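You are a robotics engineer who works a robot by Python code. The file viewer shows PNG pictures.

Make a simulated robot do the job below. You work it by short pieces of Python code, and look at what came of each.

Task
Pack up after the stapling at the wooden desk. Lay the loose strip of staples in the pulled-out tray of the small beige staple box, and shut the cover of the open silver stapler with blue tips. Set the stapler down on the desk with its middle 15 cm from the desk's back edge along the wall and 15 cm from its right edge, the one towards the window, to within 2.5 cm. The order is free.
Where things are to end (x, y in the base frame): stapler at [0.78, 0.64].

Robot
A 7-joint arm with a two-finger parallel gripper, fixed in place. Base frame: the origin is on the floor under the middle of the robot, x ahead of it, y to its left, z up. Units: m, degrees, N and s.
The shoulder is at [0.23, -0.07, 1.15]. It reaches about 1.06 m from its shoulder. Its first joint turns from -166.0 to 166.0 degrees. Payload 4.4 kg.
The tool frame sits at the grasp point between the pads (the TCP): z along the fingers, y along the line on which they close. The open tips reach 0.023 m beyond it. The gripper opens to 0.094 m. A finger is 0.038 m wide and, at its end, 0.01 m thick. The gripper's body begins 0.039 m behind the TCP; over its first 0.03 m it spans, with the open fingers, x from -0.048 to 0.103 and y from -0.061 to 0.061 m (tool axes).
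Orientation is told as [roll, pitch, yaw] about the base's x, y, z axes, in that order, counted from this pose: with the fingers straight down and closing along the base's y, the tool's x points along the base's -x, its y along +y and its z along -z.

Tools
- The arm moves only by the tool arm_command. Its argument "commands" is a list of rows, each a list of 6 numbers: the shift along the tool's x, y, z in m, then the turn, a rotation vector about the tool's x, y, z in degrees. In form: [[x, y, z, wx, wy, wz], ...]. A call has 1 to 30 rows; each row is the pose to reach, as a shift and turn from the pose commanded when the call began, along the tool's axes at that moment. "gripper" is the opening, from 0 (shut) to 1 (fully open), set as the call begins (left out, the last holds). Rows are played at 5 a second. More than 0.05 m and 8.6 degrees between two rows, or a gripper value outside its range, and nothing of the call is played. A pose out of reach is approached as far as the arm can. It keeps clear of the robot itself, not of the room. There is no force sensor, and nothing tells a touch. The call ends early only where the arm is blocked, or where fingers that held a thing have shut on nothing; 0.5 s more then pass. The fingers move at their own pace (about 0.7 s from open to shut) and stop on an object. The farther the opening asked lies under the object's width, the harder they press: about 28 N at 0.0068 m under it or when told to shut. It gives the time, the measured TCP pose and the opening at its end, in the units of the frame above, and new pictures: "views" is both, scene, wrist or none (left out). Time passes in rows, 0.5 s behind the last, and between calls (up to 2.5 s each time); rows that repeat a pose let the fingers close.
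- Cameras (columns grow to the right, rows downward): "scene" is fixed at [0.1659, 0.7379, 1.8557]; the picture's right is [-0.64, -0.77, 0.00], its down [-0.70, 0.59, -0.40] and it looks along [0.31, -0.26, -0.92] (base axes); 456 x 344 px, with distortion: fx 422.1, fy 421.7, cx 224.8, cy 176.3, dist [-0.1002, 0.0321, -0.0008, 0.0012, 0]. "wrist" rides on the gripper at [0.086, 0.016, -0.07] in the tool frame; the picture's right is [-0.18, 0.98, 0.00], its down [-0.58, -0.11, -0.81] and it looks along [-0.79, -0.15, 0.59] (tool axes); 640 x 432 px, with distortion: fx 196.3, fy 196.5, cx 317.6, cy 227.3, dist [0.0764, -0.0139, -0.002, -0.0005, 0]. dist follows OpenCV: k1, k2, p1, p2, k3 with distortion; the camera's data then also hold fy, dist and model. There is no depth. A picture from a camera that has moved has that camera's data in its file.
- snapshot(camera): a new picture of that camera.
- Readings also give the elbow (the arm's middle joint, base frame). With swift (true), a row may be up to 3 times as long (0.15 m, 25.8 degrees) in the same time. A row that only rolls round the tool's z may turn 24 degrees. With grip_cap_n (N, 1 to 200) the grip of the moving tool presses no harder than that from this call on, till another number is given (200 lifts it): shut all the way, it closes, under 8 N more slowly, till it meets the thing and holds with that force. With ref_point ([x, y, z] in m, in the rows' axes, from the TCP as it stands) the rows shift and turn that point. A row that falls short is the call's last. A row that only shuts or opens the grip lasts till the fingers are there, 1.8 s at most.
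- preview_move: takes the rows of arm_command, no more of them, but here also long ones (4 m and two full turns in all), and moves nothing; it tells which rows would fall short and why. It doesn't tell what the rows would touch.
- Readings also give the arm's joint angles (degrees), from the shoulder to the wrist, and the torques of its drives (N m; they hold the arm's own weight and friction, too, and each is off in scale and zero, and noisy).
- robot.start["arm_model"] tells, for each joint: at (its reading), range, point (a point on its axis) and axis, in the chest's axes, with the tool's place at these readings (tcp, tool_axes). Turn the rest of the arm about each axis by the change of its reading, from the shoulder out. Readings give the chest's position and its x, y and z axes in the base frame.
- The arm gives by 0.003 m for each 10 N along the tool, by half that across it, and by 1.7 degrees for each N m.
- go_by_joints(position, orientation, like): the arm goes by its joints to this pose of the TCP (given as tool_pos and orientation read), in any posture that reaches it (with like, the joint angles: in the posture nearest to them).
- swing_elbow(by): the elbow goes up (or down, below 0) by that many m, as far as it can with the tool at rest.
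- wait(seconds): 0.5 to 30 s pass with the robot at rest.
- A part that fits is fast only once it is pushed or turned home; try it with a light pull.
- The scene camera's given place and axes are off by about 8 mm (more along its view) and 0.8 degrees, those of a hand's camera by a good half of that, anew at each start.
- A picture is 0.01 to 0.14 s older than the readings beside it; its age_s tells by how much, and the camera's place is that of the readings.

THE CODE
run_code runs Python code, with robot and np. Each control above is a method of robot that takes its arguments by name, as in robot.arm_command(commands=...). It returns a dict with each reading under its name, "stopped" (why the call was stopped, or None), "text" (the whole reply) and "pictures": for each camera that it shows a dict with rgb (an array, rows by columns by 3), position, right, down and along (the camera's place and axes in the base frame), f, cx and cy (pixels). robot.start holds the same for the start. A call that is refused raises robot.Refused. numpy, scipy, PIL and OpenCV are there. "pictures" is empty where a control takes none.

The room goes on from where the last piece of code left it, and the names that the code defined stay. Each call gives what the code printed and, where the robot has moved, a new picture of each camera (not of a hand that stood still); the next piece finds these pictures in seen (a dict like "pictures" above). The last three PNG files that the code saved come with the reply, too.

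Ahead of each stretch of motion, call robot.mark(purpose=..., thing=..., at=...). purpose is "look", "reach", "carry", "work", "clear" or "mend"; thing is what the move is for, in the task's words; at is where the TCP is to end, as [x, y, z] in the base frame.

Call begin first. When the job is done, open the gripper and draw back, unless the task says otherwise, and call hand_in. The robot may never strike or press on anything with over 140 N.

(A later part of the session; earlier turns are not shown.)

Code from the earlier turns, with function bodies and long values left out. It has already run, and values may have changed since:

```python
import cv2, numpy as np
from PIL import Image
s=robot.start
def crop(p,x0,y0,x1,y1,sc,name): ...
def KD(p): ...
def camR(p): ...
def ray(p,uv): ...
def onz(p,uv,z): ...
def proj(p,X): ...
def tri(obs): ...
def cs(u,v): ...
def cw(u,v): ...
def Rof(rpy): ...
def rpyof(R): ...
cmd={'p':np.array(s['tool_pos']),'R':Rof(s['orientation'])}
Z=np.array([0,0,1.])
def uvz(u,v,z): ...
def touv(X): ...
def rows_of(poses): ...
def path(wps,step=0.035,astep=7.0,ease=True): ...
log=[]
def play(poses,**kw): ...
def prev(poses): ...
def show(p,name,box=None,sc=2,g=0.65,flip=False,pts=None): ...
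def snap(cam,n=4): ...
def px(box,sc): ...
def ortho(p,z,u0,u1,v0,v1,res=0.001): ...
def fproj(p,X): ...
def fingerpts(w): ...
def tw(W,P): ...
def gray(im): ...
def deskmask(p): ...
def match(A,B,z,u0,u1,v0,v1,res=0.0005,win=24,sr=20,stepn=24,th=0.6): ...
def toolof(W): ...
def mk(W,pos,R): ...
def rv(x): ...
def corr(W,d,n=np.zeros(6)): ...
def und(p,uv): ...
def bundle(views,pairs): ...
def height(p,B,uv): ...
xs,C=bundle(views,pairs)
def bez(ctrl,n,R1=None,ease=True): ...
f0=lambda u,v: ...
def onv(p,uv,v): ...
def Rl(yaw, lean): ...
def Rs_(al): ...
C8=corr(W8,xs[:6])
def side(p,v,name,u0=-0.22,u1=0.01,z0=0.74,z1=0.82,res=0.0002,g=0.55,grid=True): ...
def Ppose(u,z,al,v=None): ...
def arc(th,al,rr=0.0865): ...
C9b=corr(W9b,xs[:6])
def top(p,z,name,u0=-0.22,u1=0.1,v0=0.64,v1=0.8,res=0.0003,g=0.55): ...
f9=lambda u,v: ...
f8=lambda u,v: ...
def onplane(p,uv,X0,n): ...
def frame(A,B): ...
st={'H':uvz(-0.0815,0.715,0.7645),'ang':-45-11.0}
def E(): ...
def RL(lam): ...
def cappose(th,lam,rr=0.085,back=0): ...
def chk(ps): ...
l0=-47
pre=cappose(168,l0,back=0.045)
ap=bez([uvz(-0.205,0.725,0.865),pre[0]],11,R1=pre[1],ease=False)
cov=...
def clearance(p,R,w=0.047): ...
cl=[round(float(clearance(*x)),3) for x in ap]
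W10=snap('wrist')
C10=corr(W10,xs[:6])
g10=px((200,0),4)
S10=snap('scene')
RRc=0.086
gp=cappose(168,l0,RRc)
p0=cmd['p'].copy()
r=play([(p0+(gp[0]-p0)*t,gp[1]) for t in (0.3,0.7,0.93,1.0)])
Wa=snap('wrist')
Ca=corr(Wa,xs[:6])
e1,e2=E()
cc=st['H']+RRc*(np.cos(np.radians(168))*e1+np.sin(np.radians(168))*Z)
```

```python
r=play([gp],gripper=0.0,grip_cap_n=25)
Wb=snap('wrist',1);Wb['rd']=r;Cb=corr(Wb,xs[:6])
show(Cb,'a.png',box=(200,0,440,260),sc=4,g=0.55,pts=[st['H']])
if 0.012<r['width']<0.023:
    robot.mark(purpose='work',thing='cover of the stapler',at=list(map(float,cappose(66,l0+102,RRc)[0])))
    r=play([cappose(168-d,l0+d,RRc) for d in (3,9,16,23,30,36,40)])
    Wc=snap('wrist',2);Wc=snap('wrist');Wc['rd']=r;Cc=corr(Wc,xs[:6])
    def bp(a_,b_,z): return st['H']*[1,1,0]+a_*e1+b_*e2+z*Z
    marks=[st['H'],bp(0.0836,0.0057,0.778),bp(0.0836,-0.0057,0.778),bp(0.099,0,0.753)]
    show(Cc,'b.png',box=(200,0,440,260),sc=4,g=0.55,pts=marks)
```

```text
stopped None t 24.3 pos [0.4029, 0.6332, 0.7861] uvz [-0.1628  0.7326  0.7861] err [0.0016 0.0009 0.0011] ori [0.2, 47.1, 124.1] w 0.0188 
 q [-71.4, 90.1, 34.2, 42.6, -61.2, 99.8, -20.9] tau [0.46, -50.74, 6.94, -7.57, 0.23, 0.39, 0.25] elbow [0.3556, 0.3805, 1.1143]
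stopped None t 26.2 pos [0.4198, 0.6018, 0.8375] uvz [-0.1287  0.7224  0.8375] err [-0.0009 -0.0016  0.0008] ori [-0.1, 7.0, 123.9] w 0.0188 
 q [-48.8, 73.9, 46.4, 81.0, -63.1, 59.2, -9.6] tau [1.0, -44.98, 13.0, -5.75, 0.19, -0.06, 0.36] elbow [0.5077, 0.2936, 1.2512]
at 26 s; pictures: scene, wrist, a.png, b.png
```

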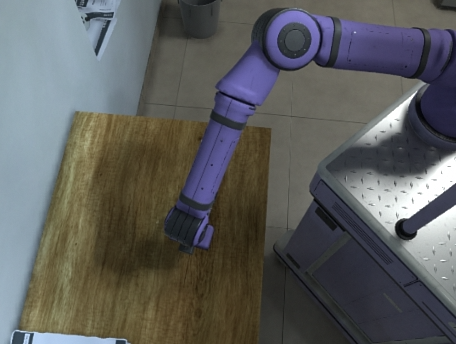

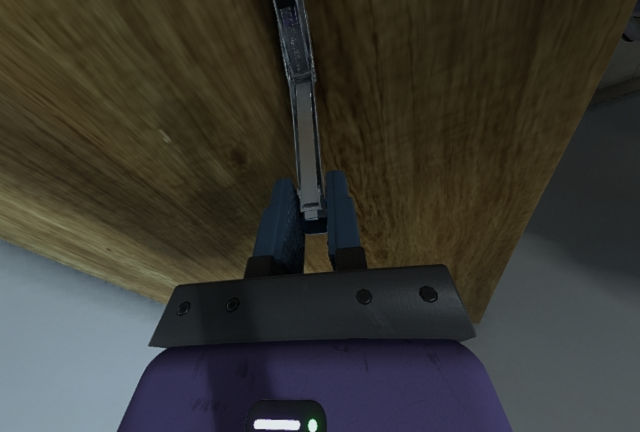

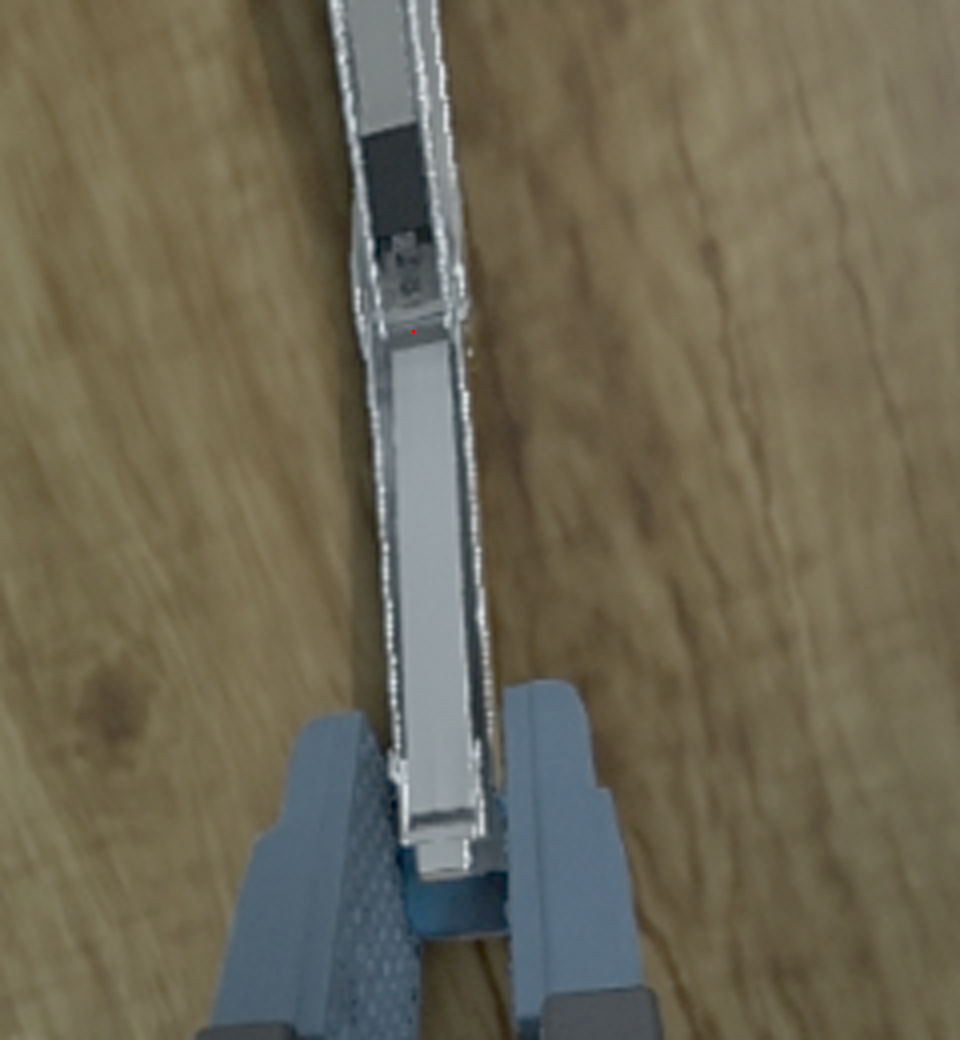

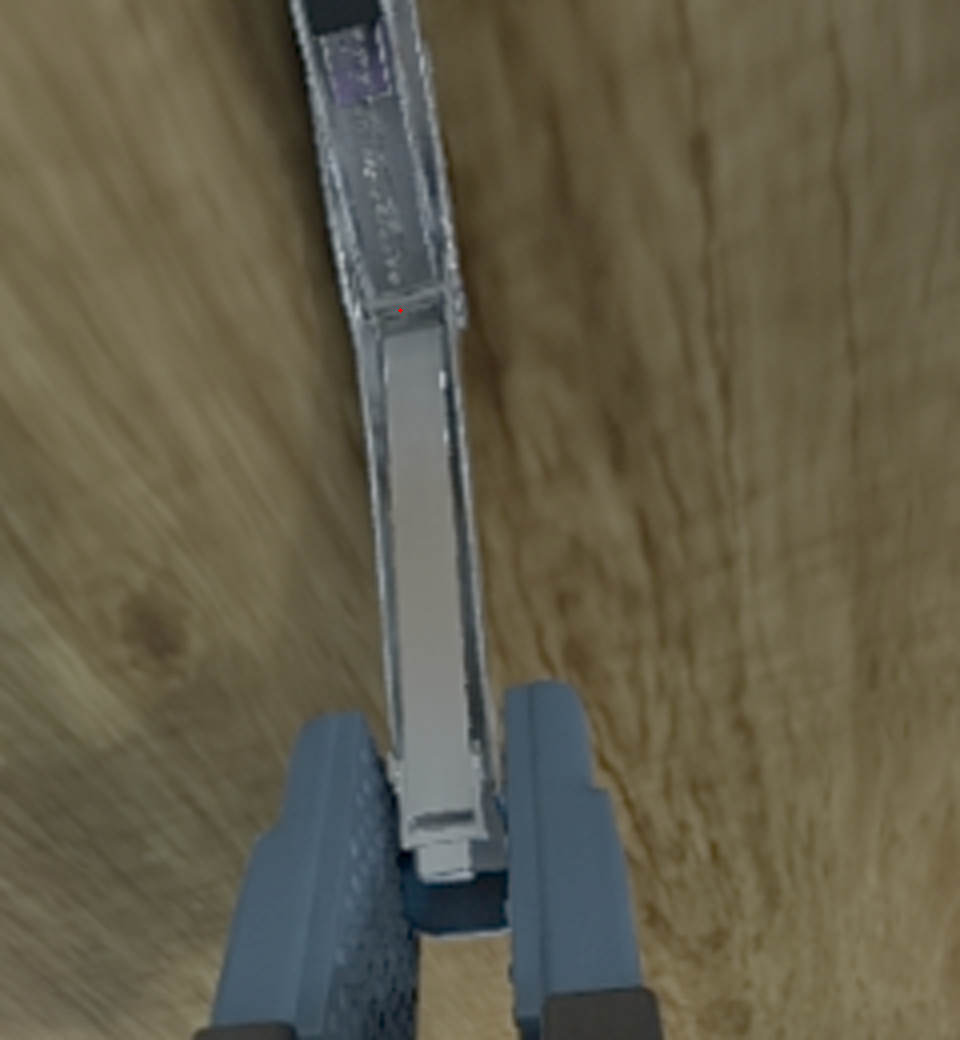

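```python
r=play([cappose(168-d,l0+d,RRc) for d in (44,51,58,65,72,79,86,93,99,102)])
Wd=snap('wrist',2);Wd=snap('wrist');Wd['rd']=r;Cd=corr(Wd,xs[:6])
show(Cd,'b.png',box=(200,0,440,260),sc=4,g=0.55,pts=marks)
```

```text
stopped None t 28.5 pos [0.4734, 0.5254, 0.8459] uvz [-0.0368  0.7063  0.8459] err [ 0.0006 -0.0002  0.0009] ori [0.0, -55.2, 123.7] w 0.0188 
 q [-9.6, 92.1, 65.7, 104.2, -71.0, 13.7, -31.4] tau [0.21, -37.05, 18.49, 0.69, 0.44, -0.77, 0.35] elbow [0.6819, 0.0468, 1.116]
at 29 s; pictures: scene, wrist, b.png
```

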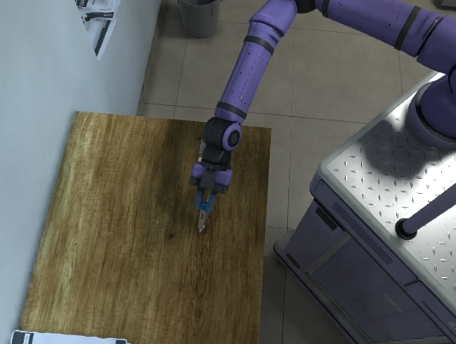

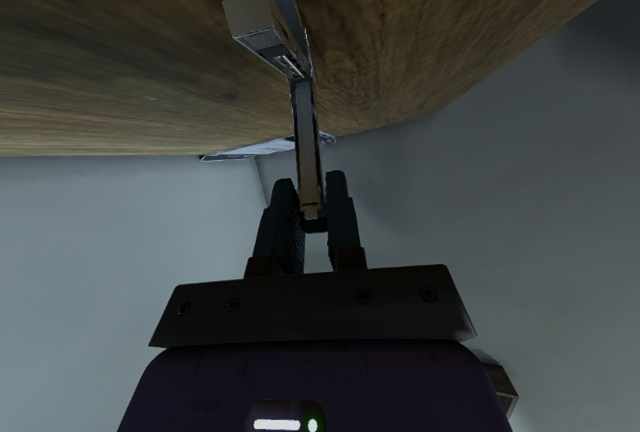

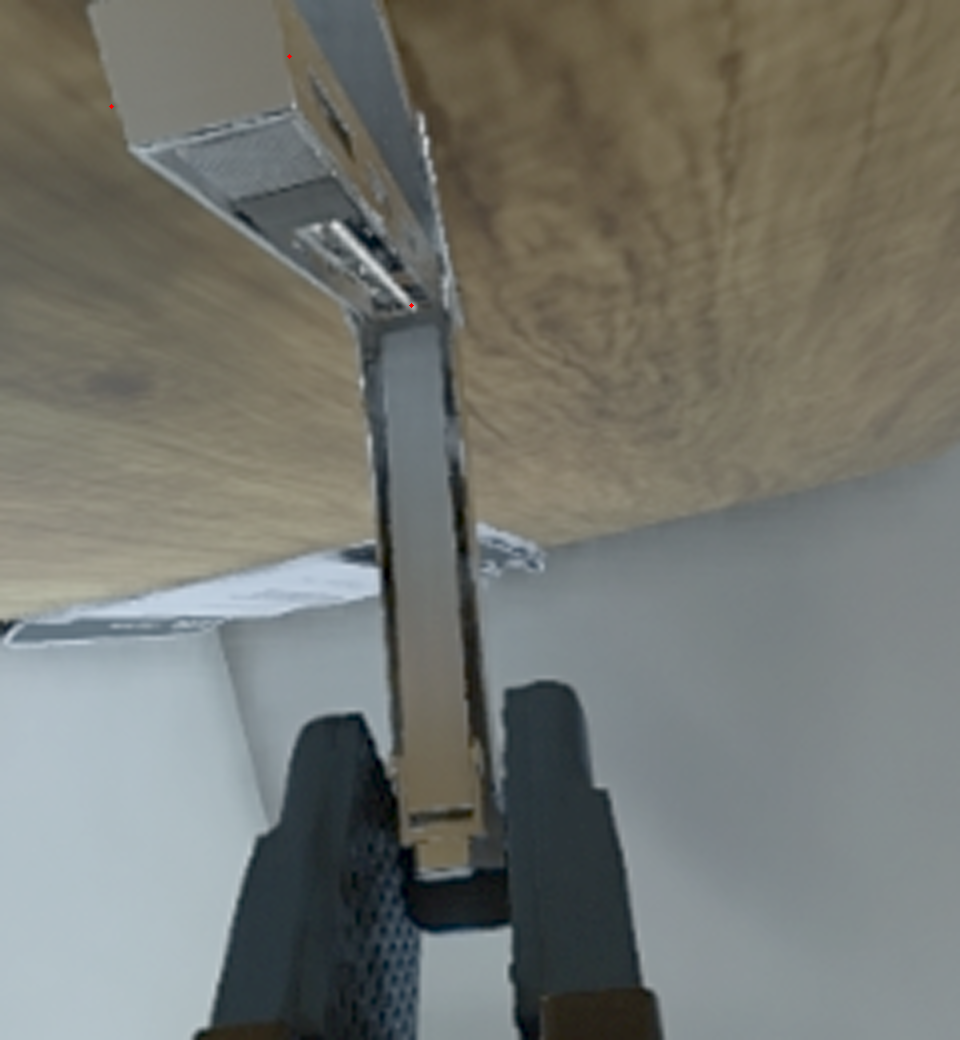

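```python
robot.mark(purpose='work',thing='cover of the stapler',at=list(map(float,cappose(16,17,RRc)[0])))
ts=np.array([0.06,0.19,0.34,0.5,0.66,0.81,0.93,1.0])
r=play([cappose(66-40*t,55-35*t,RRc) for t in ts],gripper=0.0,grip_cap_n=8)
We=snap('wrist',2);We=snap('wrist');We['rd']=r;Ce=corr(We,xs[:6])
show(Ce,'b.png',box=(240,90,390,260),sc=6,g=0.5,pts=marks,flip=True)
Se=snap('scene');show(Se,'a.png',box=(170,150,250,250),sc=9)
```

```text
stopped None t 30.7 pos [0.4959, 0.4915, 0.8082] uvz [0.0031 0.6982 0.8082] err [ 0.0012 -0.0013  0.0019] ori [0.2, -20.0, 123.6] w 0.0195 
 q [-25.3, 73.3, 47.4, 102.6, -73.5, 26.1, -11.3] tau [1.13, -40.21, 13.73, -3.42, 0.31, -0.52, 0.3] elbow [0.6263, 0.1515, 1.2559]
at 31 s; pictures: scene, wrist, b.png, a.png
```

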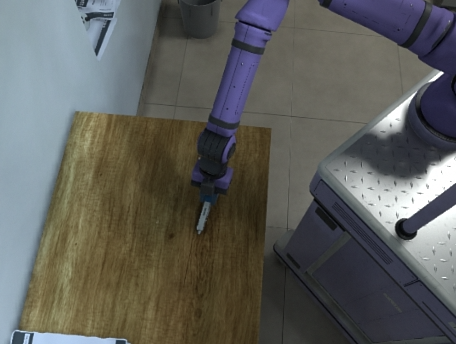

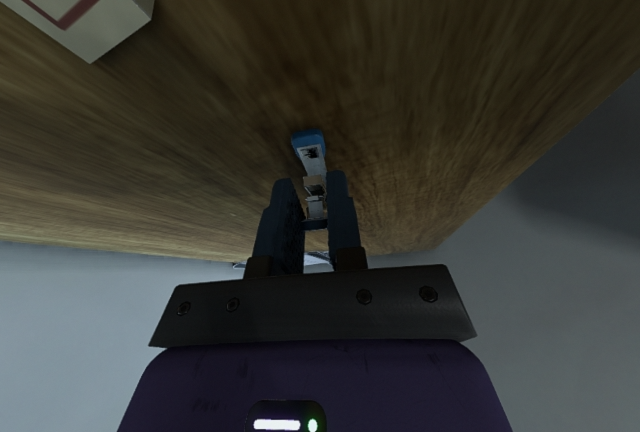

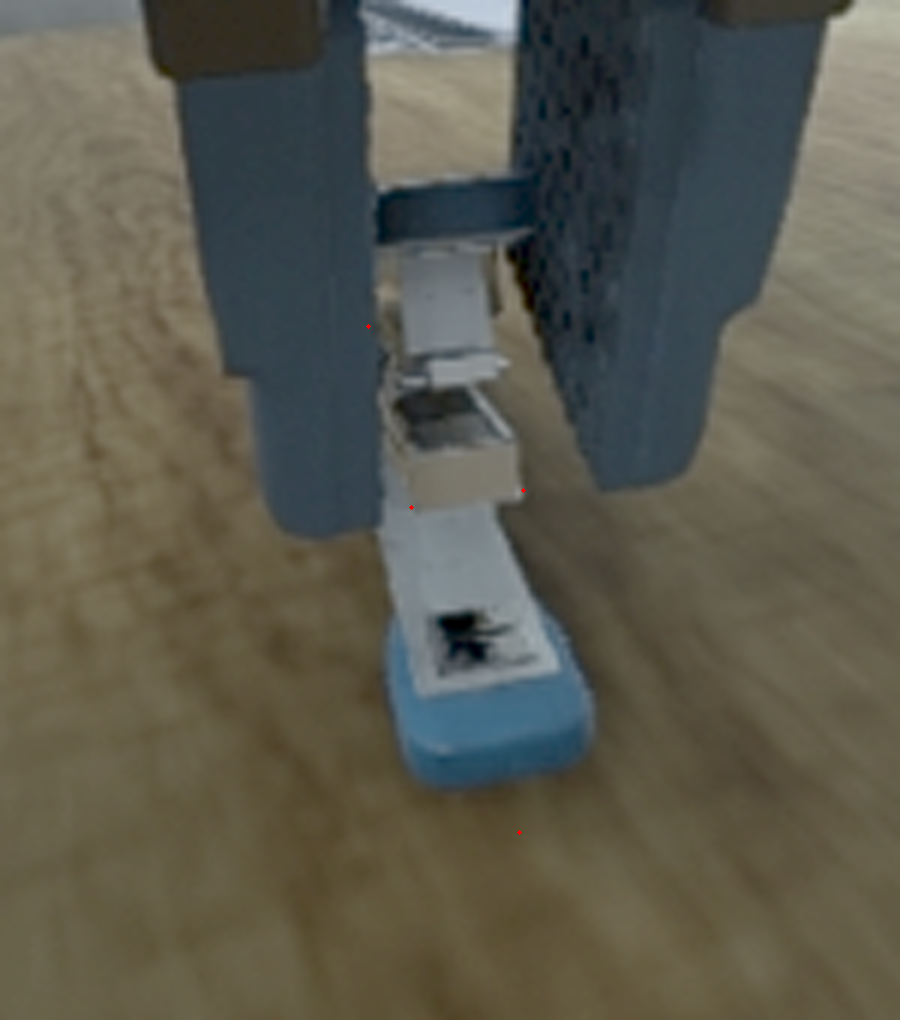

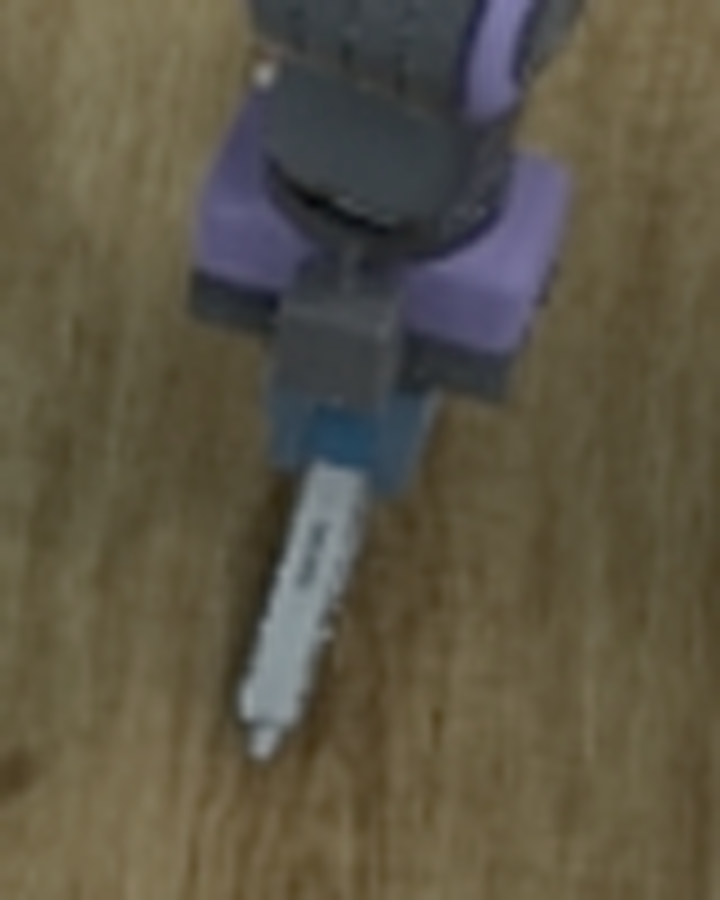

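```python
fe=lambda u,v:px((240,90),6)(899-u,1019-v)
def loc(X): d=X-st['H'];return np.array([d@e1,d@e2,X[2]])
print('cam',loc(Ce['position']))
for k,(q,a_) in dict(capfront=(fe(460,212),0.089),lip=(fe(462,372),0.085),magtop=(fe(461,447),0.083),magbot=(fe(465,504),0.085),basefront=(fe(510,752),0.099),basebot=(fe(510,783),0.098)).items():
    print(k,[loc(onplane(Ce,q,st['H']+(a_+da)*e1,e1)) for da in (0,-0.004,-0.008)])
gs=px((170,150),9)
print(loc(onz(C['S'],gs(260,756),0.765)),loc(onz(C['S'],gs(270,720),0.77)),loc(onz(C['S'],gs(338,462),0.80)))
```

```text
cam [ 0.1866 -0.019   0.8401]
capfront [array([ 0.089 , -0.0001,  0.8094]), array([0.085 , 0.0007, 0.8081]), array([0.081 , 0.0015, 0.8069])]
lip [array([ 0.085 , -0.    ,  0.7922]), array([0.081 , 0.0007, 0.7904]), array([0.077 , 0.0014, 0.7885])]
magtop [array([ 0.083 , -0.0002,  0.7833]), array([0.079 , 0.0005, 0.7811]), array([0.075 , 0.0012, 0.779 ])]
magbot [array([ 0.085 , -0.0006,  0.7783]), array([0.081 , 0.0002, 0.7758]), array([0.077 , 0.0009, 0.7734])]
basefront [array([ 0.099 , -0.0004,  0.7616]), array([0.095 , 0.0004, 0.758 ]), array([0.091 , 0.0013, 0.7544])]
basebot [array([ 0.098 , -0.0004,  0.7574]), array([0.094 , 0.0005, 0.7537]), array([0.09  , 0.0013, 0.75  ])]
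[-0.0239 -0.0012  0.765 ] [-0.0139 -0.0012  0.77  ] [0.0591 0.0002 0.8   ]
at 31 s; pictures: none, as the robot has not moved
```

```python
st['H']=st['H']-0.007*e1
pE=cmd['p'].copy();RE=cmd['R'].copy()
def down(dth,th0=29,rr=0.086):
    a0=np.radians(th0);a1=np.radians(th0-dth)
    return pE+rr*((np.cos(a1)-np.cos(a0))*e1+(np.sin(a1)-np.sin(a0))*Z),RE
r=play([down(d) for d in (3,6,8.5,10)],gripper=0.0,grip_cap_n=16)
def look(name,box=(265,110,375,250),sc=7):
    snap('wrist',2);W=snap('wrist');W['rd']=log[-1];Cx=corr(W,xs[:6]);show(Cx,name,box=box,sc=sc,g=0.5,flip=True);return Cx
Cf=look('a.png')
```

```text
stopped None t 31.7 pos [0.4984, 0.4891, 0.7948] uvz [0.0066 0.6983 0.7948] err [0.0003 0.0013 0.0022] ori [0.1, -20.4, 123.6] w 0.019 
 q [-25.3, 74.2, 46.4, 102.3, -74.2, 24.9, -11.3] tau [1.2, -38.81, 13.08, -3.1, 0.29, -0.53, 0.28] elbow [0.631, 0.152, 1.2513]
at 32 s; pictures: scene, wrist, a.png
```

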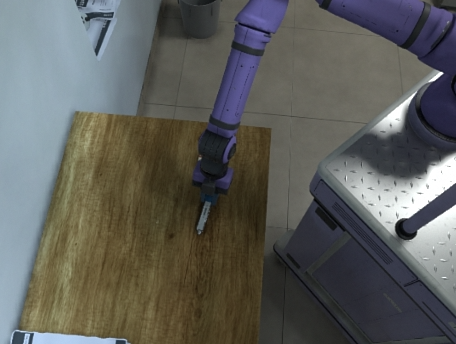

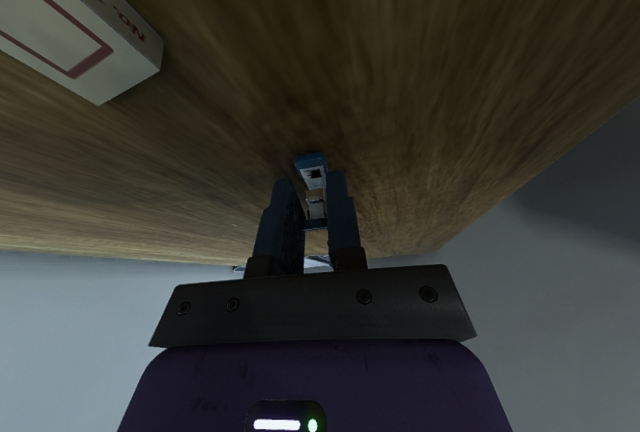

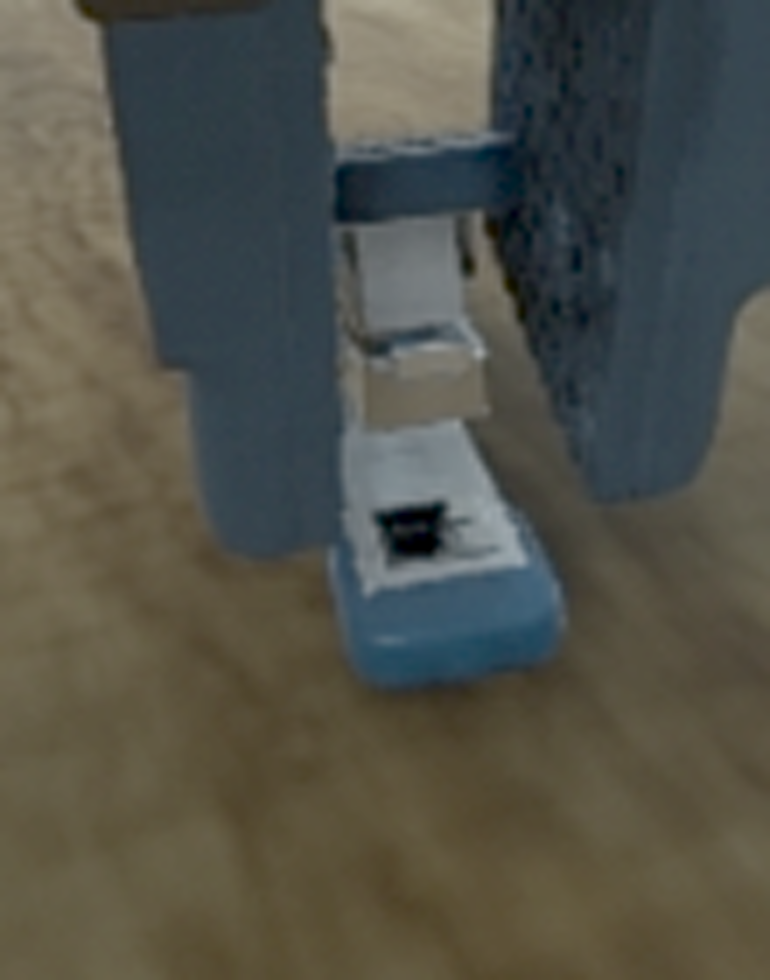

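```python
def front(p,a_,b0=-0.016,b1=0.016,z0=0.745,z1=0.815,res=0.00008,g=0.5):
    bs=np.arange(b0,b1,res);zs=np.arange(z1,z0,-res);bb,zz=np.meshgrid(bs,zs)
    X=st['H']*[1,1,0]+a_*e1+bb.reshape(-1,1)*e2+zz.reshape(-1,1)*Z
    q=fproj(p,X).reshape(len(zs),len(bs),2).astype(np.float32)
    im=cv2.remap(p['rgb'],q[...,0],q[...,1],cv2.INTER_CUBIC);im=(255*(im/255.)**g).astype(np.uint8)
    for z in np.arange(np.ceil(z0*200),z1*200):
        y=int((z1-z/200)/res);cv2.line(im,(0,y),(60,y),(255,0,0),1);cv2.putText(im,'%d'%(z*5),(0,y-2),0,0.4,(255,255,0),1)
    return im
Image.fromarray(np.hstack([front(Ce,0.0836),front(Cf,0.0845)])).save('a.png')
print(loc(Ce['position']),loc(Cf['position']))
```

```text
[ 0.1936 -0.019   0.8401] [ 0.1978 -0.0184  0.8271]
at 32 s; pictures: a.png
```

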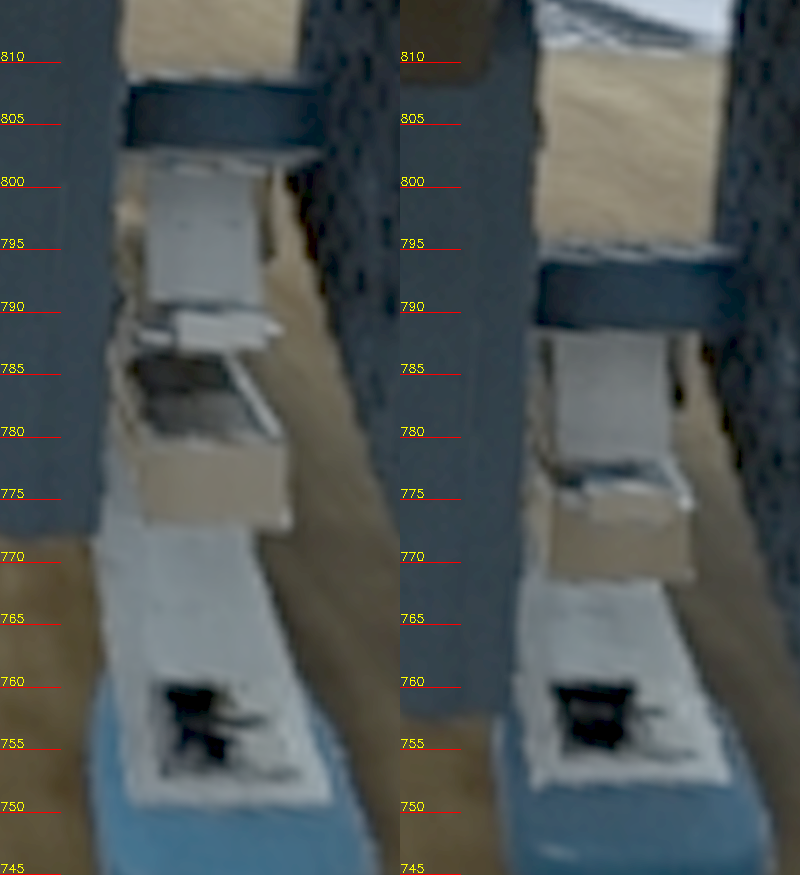

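```python
robot.mark(purpose='work',thing='cover of the stapler',at=list(map(float,down(14.3)[0])))
r=play([down(d) for d in (12.5,14.3)])
Cg=look('a.png')
Image.fromarray(np.hstack([front(Cf,0.0845),front(Cg,0.085)])).save('b.png')
def cmp(ps,name,box=(298,178,334,236),sc=16):
    ims=[]
    for p in ps:
        im=p['rgb'][box[1]:box[3],box[0]:box[2]];ims.append(cv2.resize((255*(im/255.)**0.5).astype(np.uint8),None,fx=sc,fy=sc,interpolation=cv2.INTER_CUBIC)[::-1,::-1])
    Image.fromarray(np.hstack(ims)).save(name)
cmp([Cf,Cg],'c.png')
```

```text
stopped None t 32.5 pos [0.499, 0.4857, 0.789] uvz [0.0094 0.6963 0.789 ] err [-0.0001 -0.0005  0.0025] ori [0.1, -20.3, 123.6] w 0.0189 
 q [-25.4, 74.6, 45.8, 102.1, -74.6, 24.5, -11.2] tau [1.57, -39.47, 12.58, -2.71, 0.24, -0.25, 0.39] elbow [0.6285, 0.1556, 1.2463]
at 33 s; pictures: scene, wrist, a.png, b.png, c.png
```

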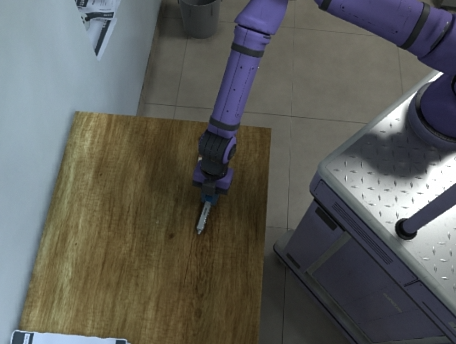

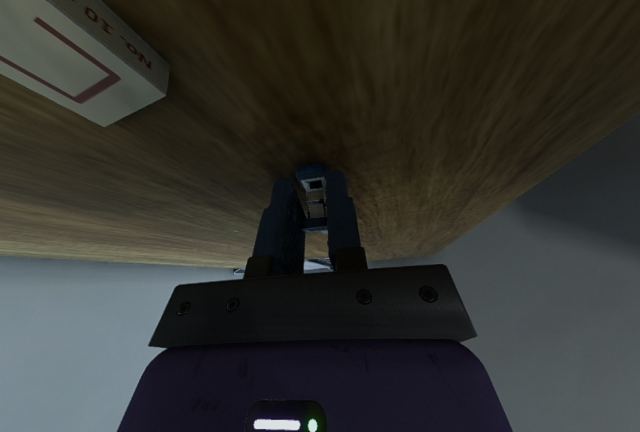

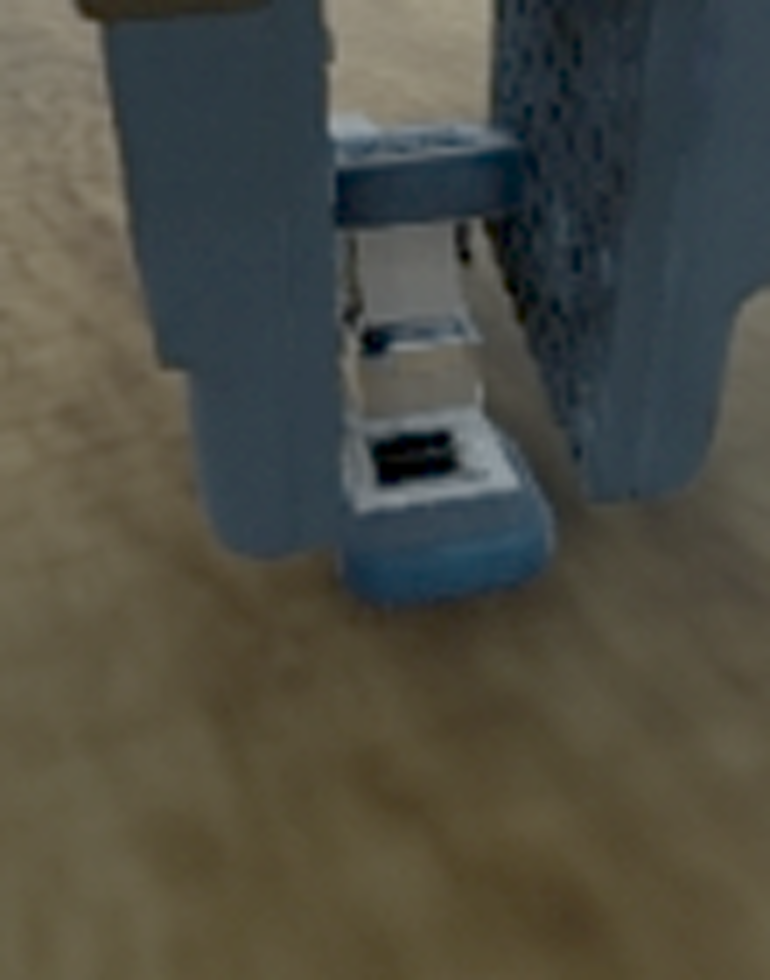

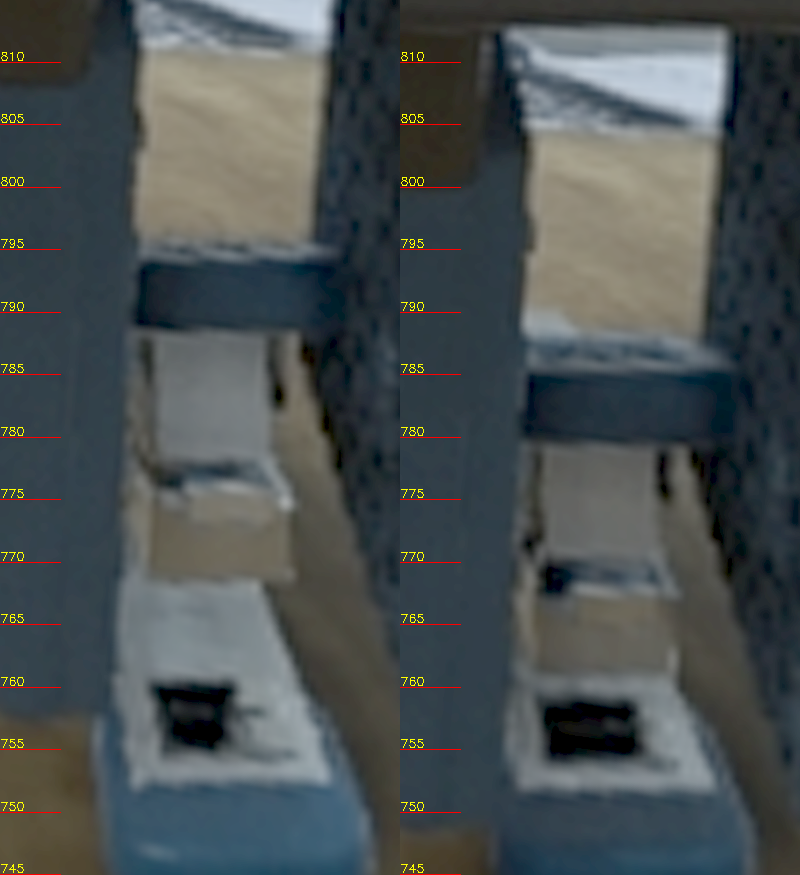

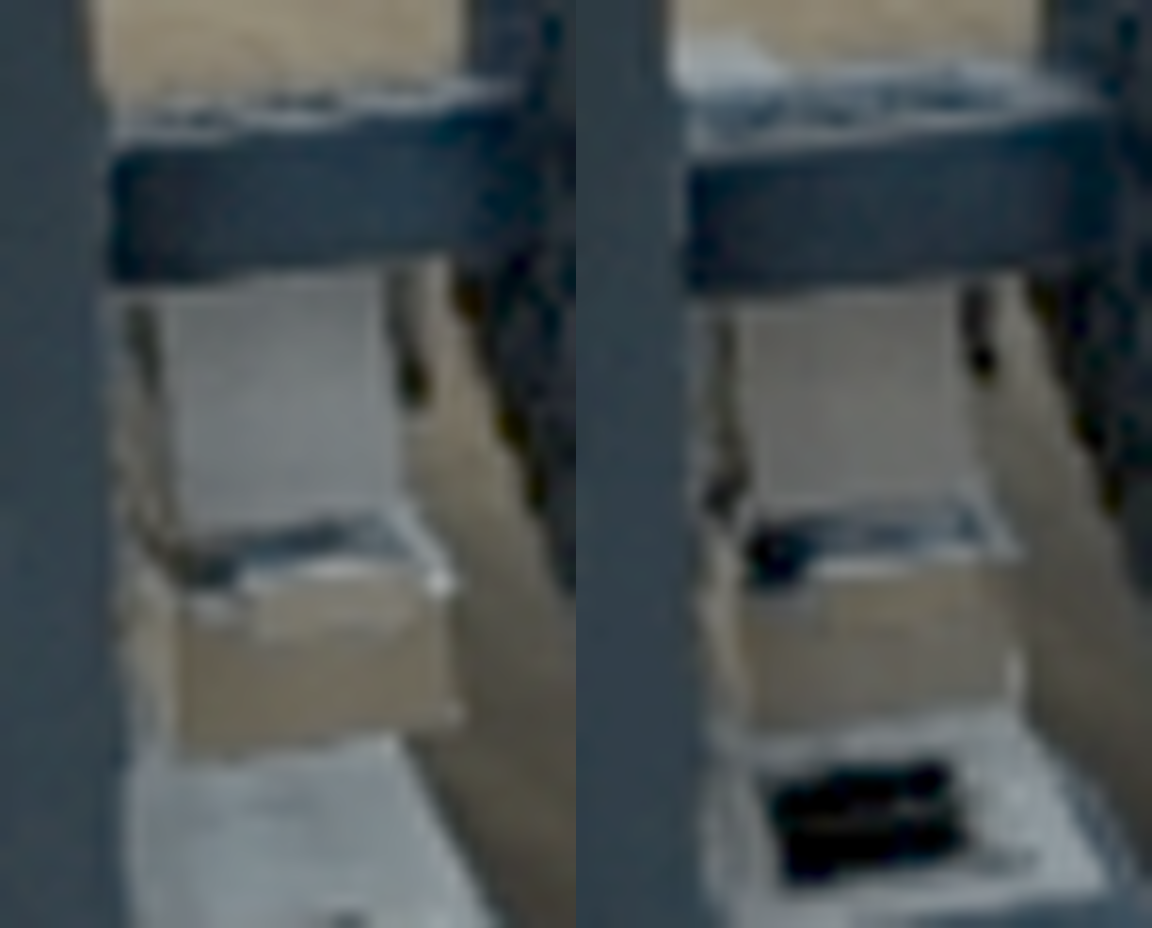

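```python
pG=cmd['p'].copy();RG=cmd['R'].copy()
def about(d,dz=0):
    Q=rv(np.radians(-d)*e2);return st['H']+Q@(pG-st['H'])+dz*Z,Q@RG
ps=[about(3),about(7),about(8,0.005),about(8,0.012),about(8,0.015)]
robot.mark(purpose='carry',thing='stapler',at=list(map(float,ps[-1][0])))
r=play(ps,gripper=0.0,grip_cap_n=25)
Ch=look('a.png')
Image.fromarray(np.hstack([front(Cf,0.0845),front(Cg,0.085),front(Ch,0.0836,z0=0.76,z1=0.83)[:875]])).save('b.png')
cmp([Cf,Cg,Ch],'c.png',sc=13)
```

```text
stopped None t 33.9 pos [0.4975, 0.487, 0.816] uvz [0.0074 0.6961 0.816 ] err [ 0.0007 -0.0027  0.0016] ori [-0.1, -12.0, 123.7] w 0.0188 
 q [-28.4, 70.8, 46.0, 102.0, -72.3, 32.9, -9.5] tau [1.03, -39.89, 14.81, -3.99, 0.3, -0.4, 0.35] elbow [0.6112, 0.1688, 1.2769]
at 34 s; pictures: scene, wrist, a.png, b.png, c.png
```

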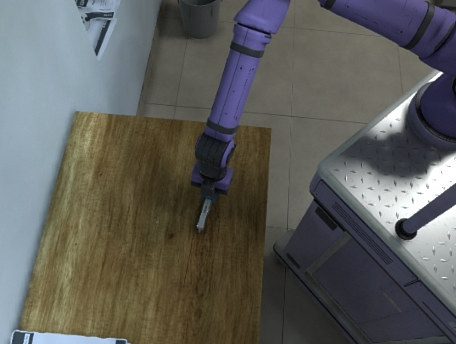

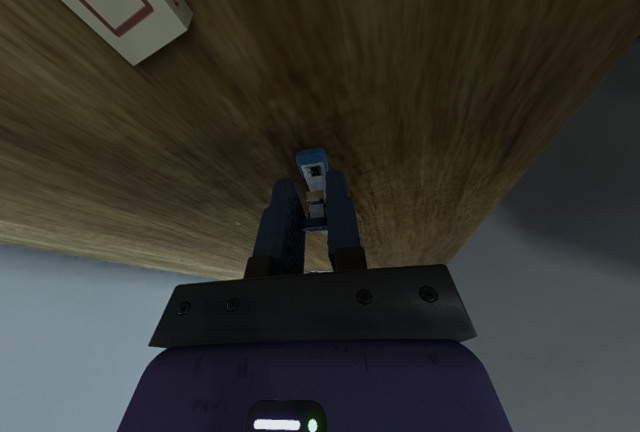

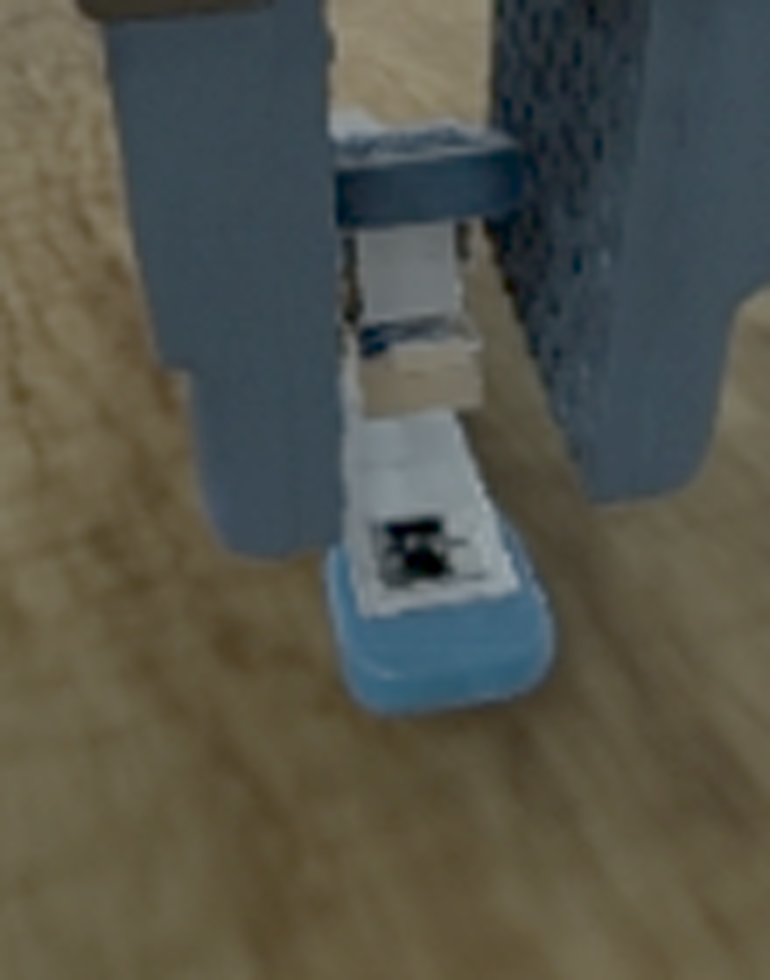

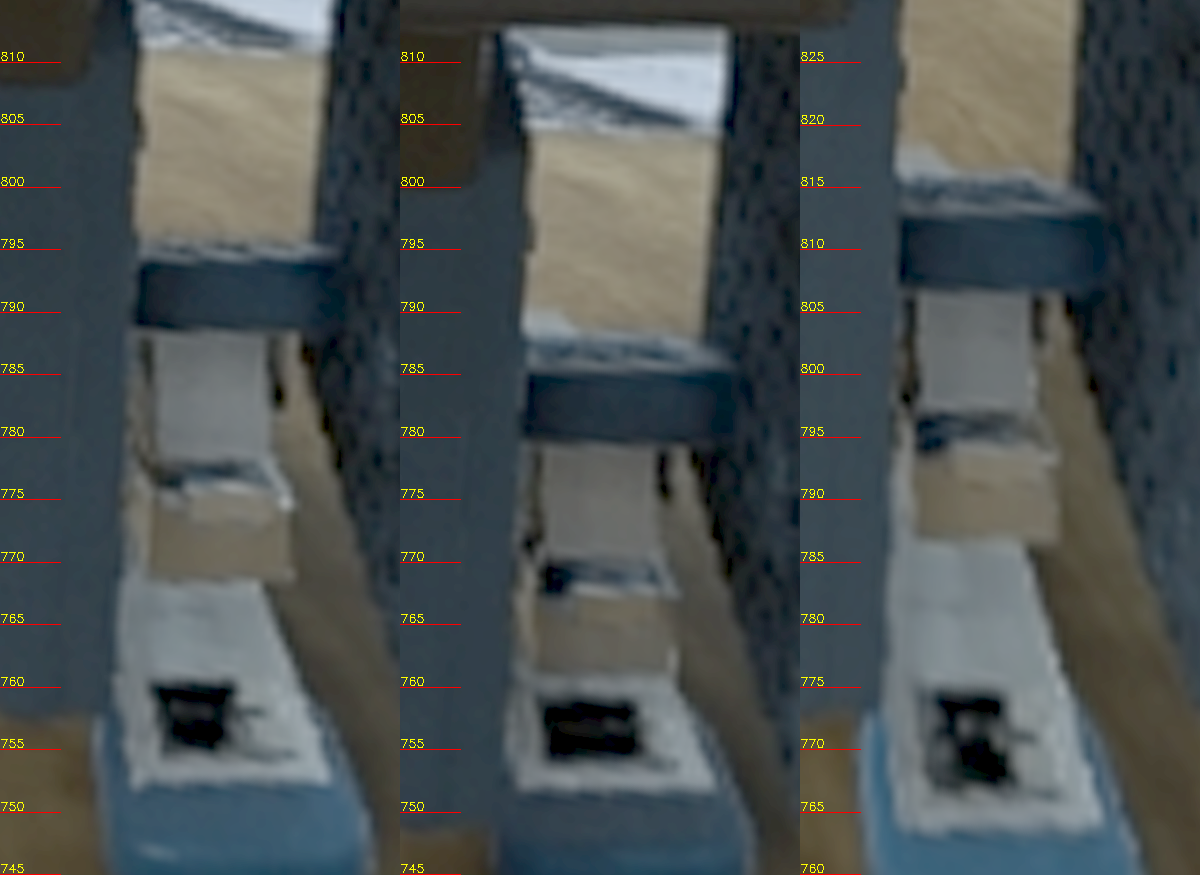

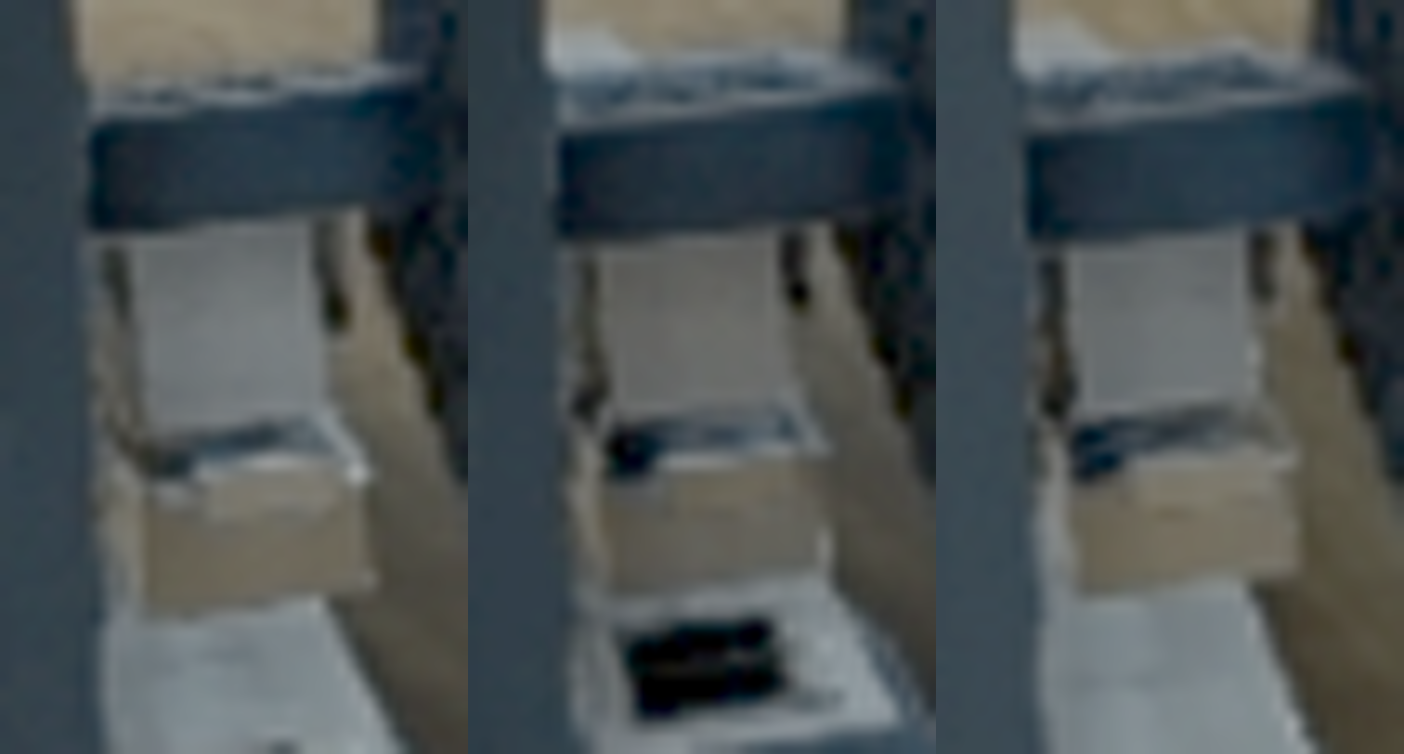

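```python
def big(p,box,sc=22,g=0.6,flip=True):
    im=p['rgb'][box[1]:box[3],box[0]:box[2]].astype(float);im=im/np.percentile(im,99.7)
    im=cv2.resize((255*np.clip(im,0,1)**g).astype(np.uint8),None,fx=sc,fy=sc,interpolation=cv2.INTER_LANCZOS4)
    return im[::-1,::-1] if flip else im
Wh=snap('wrist',16);Ch=corr(Wh,xs[:6])
Image.fromarray(np.hstack([big(p,(296,182,330,238),13) for p in (Ca,Cc,Cd)])).save('a.png')
Image.fromarray(np.hstack([big(p,(300,172,330,222),12) for p in (Ce,Cf,Cg,Ch)])).save('b.png')
Image.fromarray(big(C8,(255,135,310,190),18)).save('c.png')
```

```text
at 34 s; pictures: a.png, b.png, c.png
```

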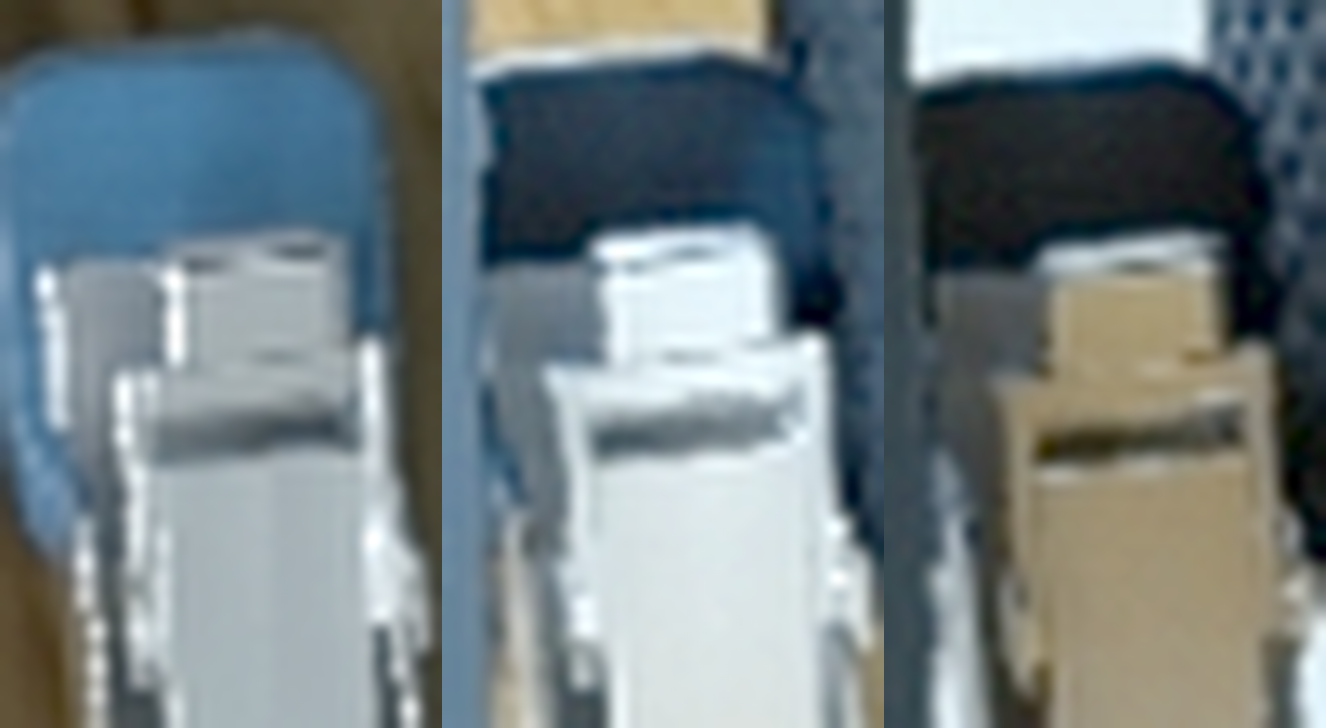

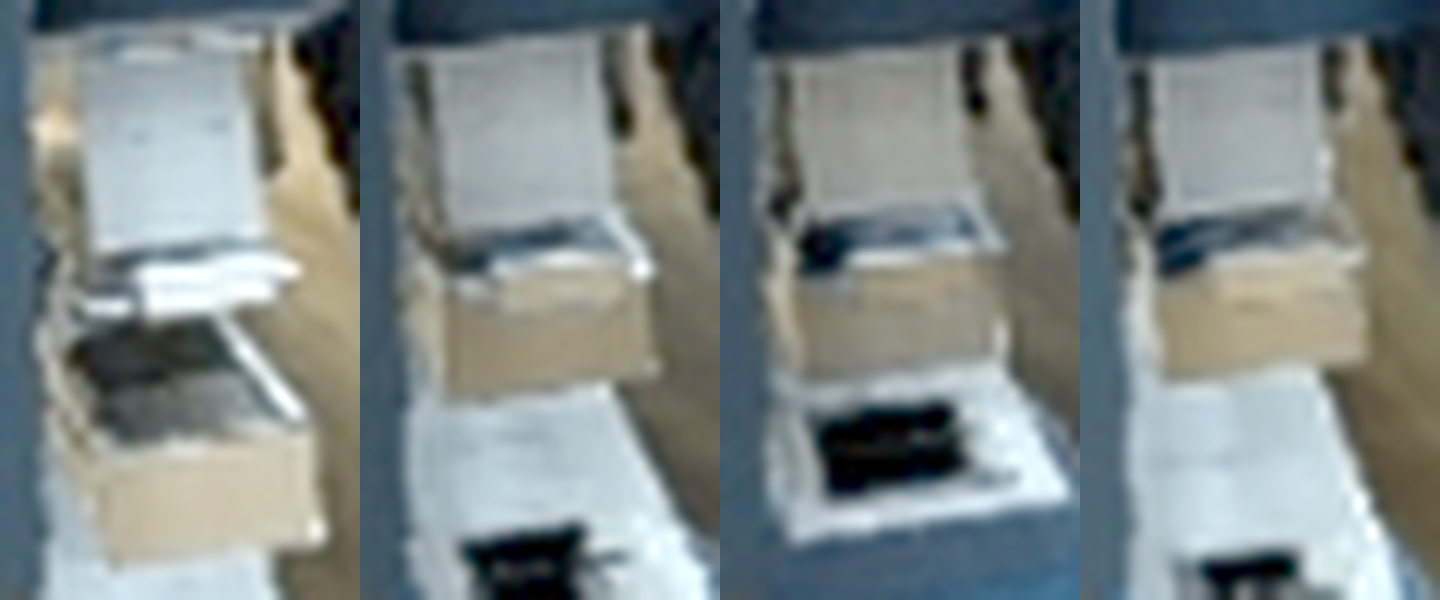

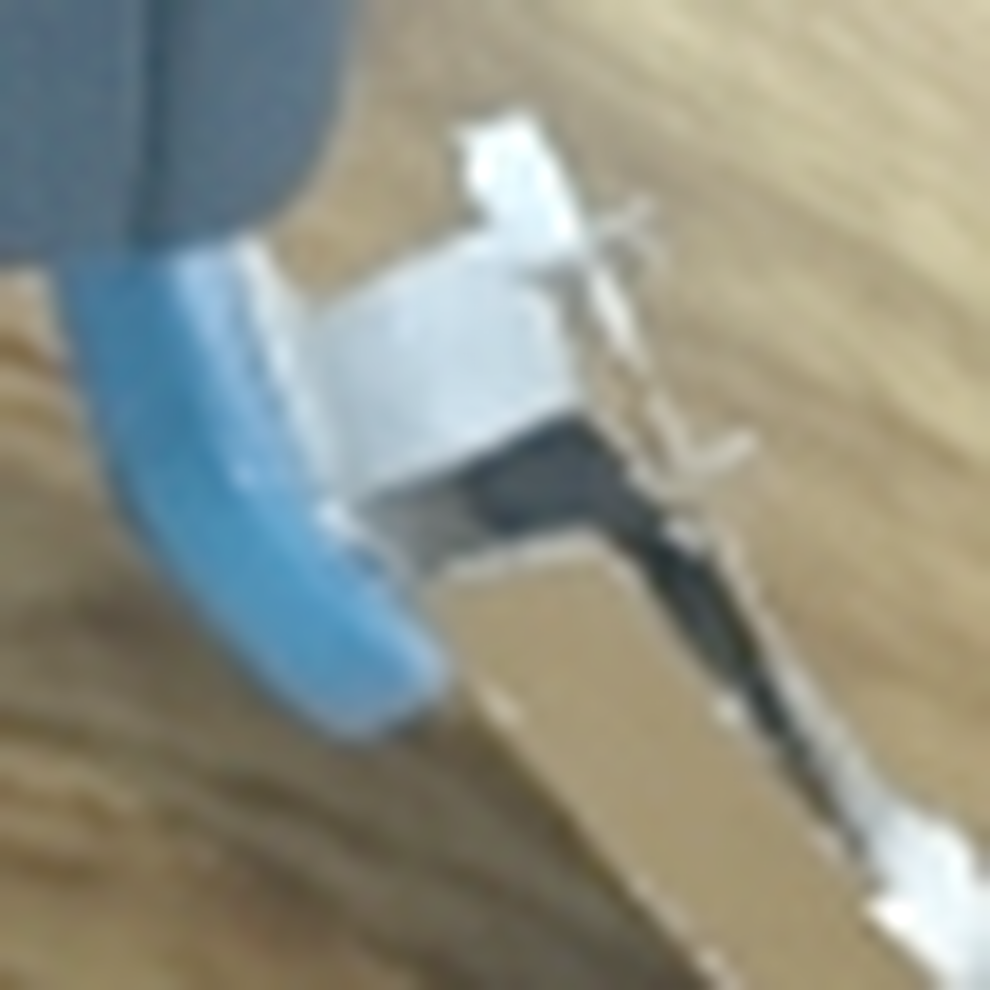

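```python
pH,RH=about(8)            # TCP pose with the stapler standing on the desk
mid=st['H']*[1,1,0]+0.045*e1
goal=np.array([0.778,0.637,0])
def at_goal(turn,dz=0):
    Q=rv(np.radians(turn)*Z);return goal+Q@(pH-mid)+dz*Z,Q@RH
for turn in (-10,-20,-30,-40,-50,-60):
    p,R=at_goal(turn);wr=p-0.177*R[:,2]
    print(turn,p,round(float(np.linalg.norm(wr-[0.229,-0.07,1.149])),3),end=' ');prev([at_goal(turn,0.04),at_goal(turn)])
am=s['arm_model'];P=np.array(am['point']);print(np.linalg.norm(P[3]-P[1])+np.linalg.norm(P[5]-P[3]))
```

```text
-10 [0.7962 0.5957 0.7994] 0.877 every row is in reach
-20 [0.7888 0.5932 0.7994] 0.865 every row is in reach
-30 [0.781  0.592  0.7994] 0.854 every row is in reach
-40 [0.7731 0.5921 0.7994] 0.845 every row is in reach
-50 [0.7654 0.5937 0.7994] 0.838 every row is in reach
-60 [0.7581 0.5965 0.7994] 0.834 every row is in reach
0.884005275057922
at 34 s; pictures: scene, wrist
```

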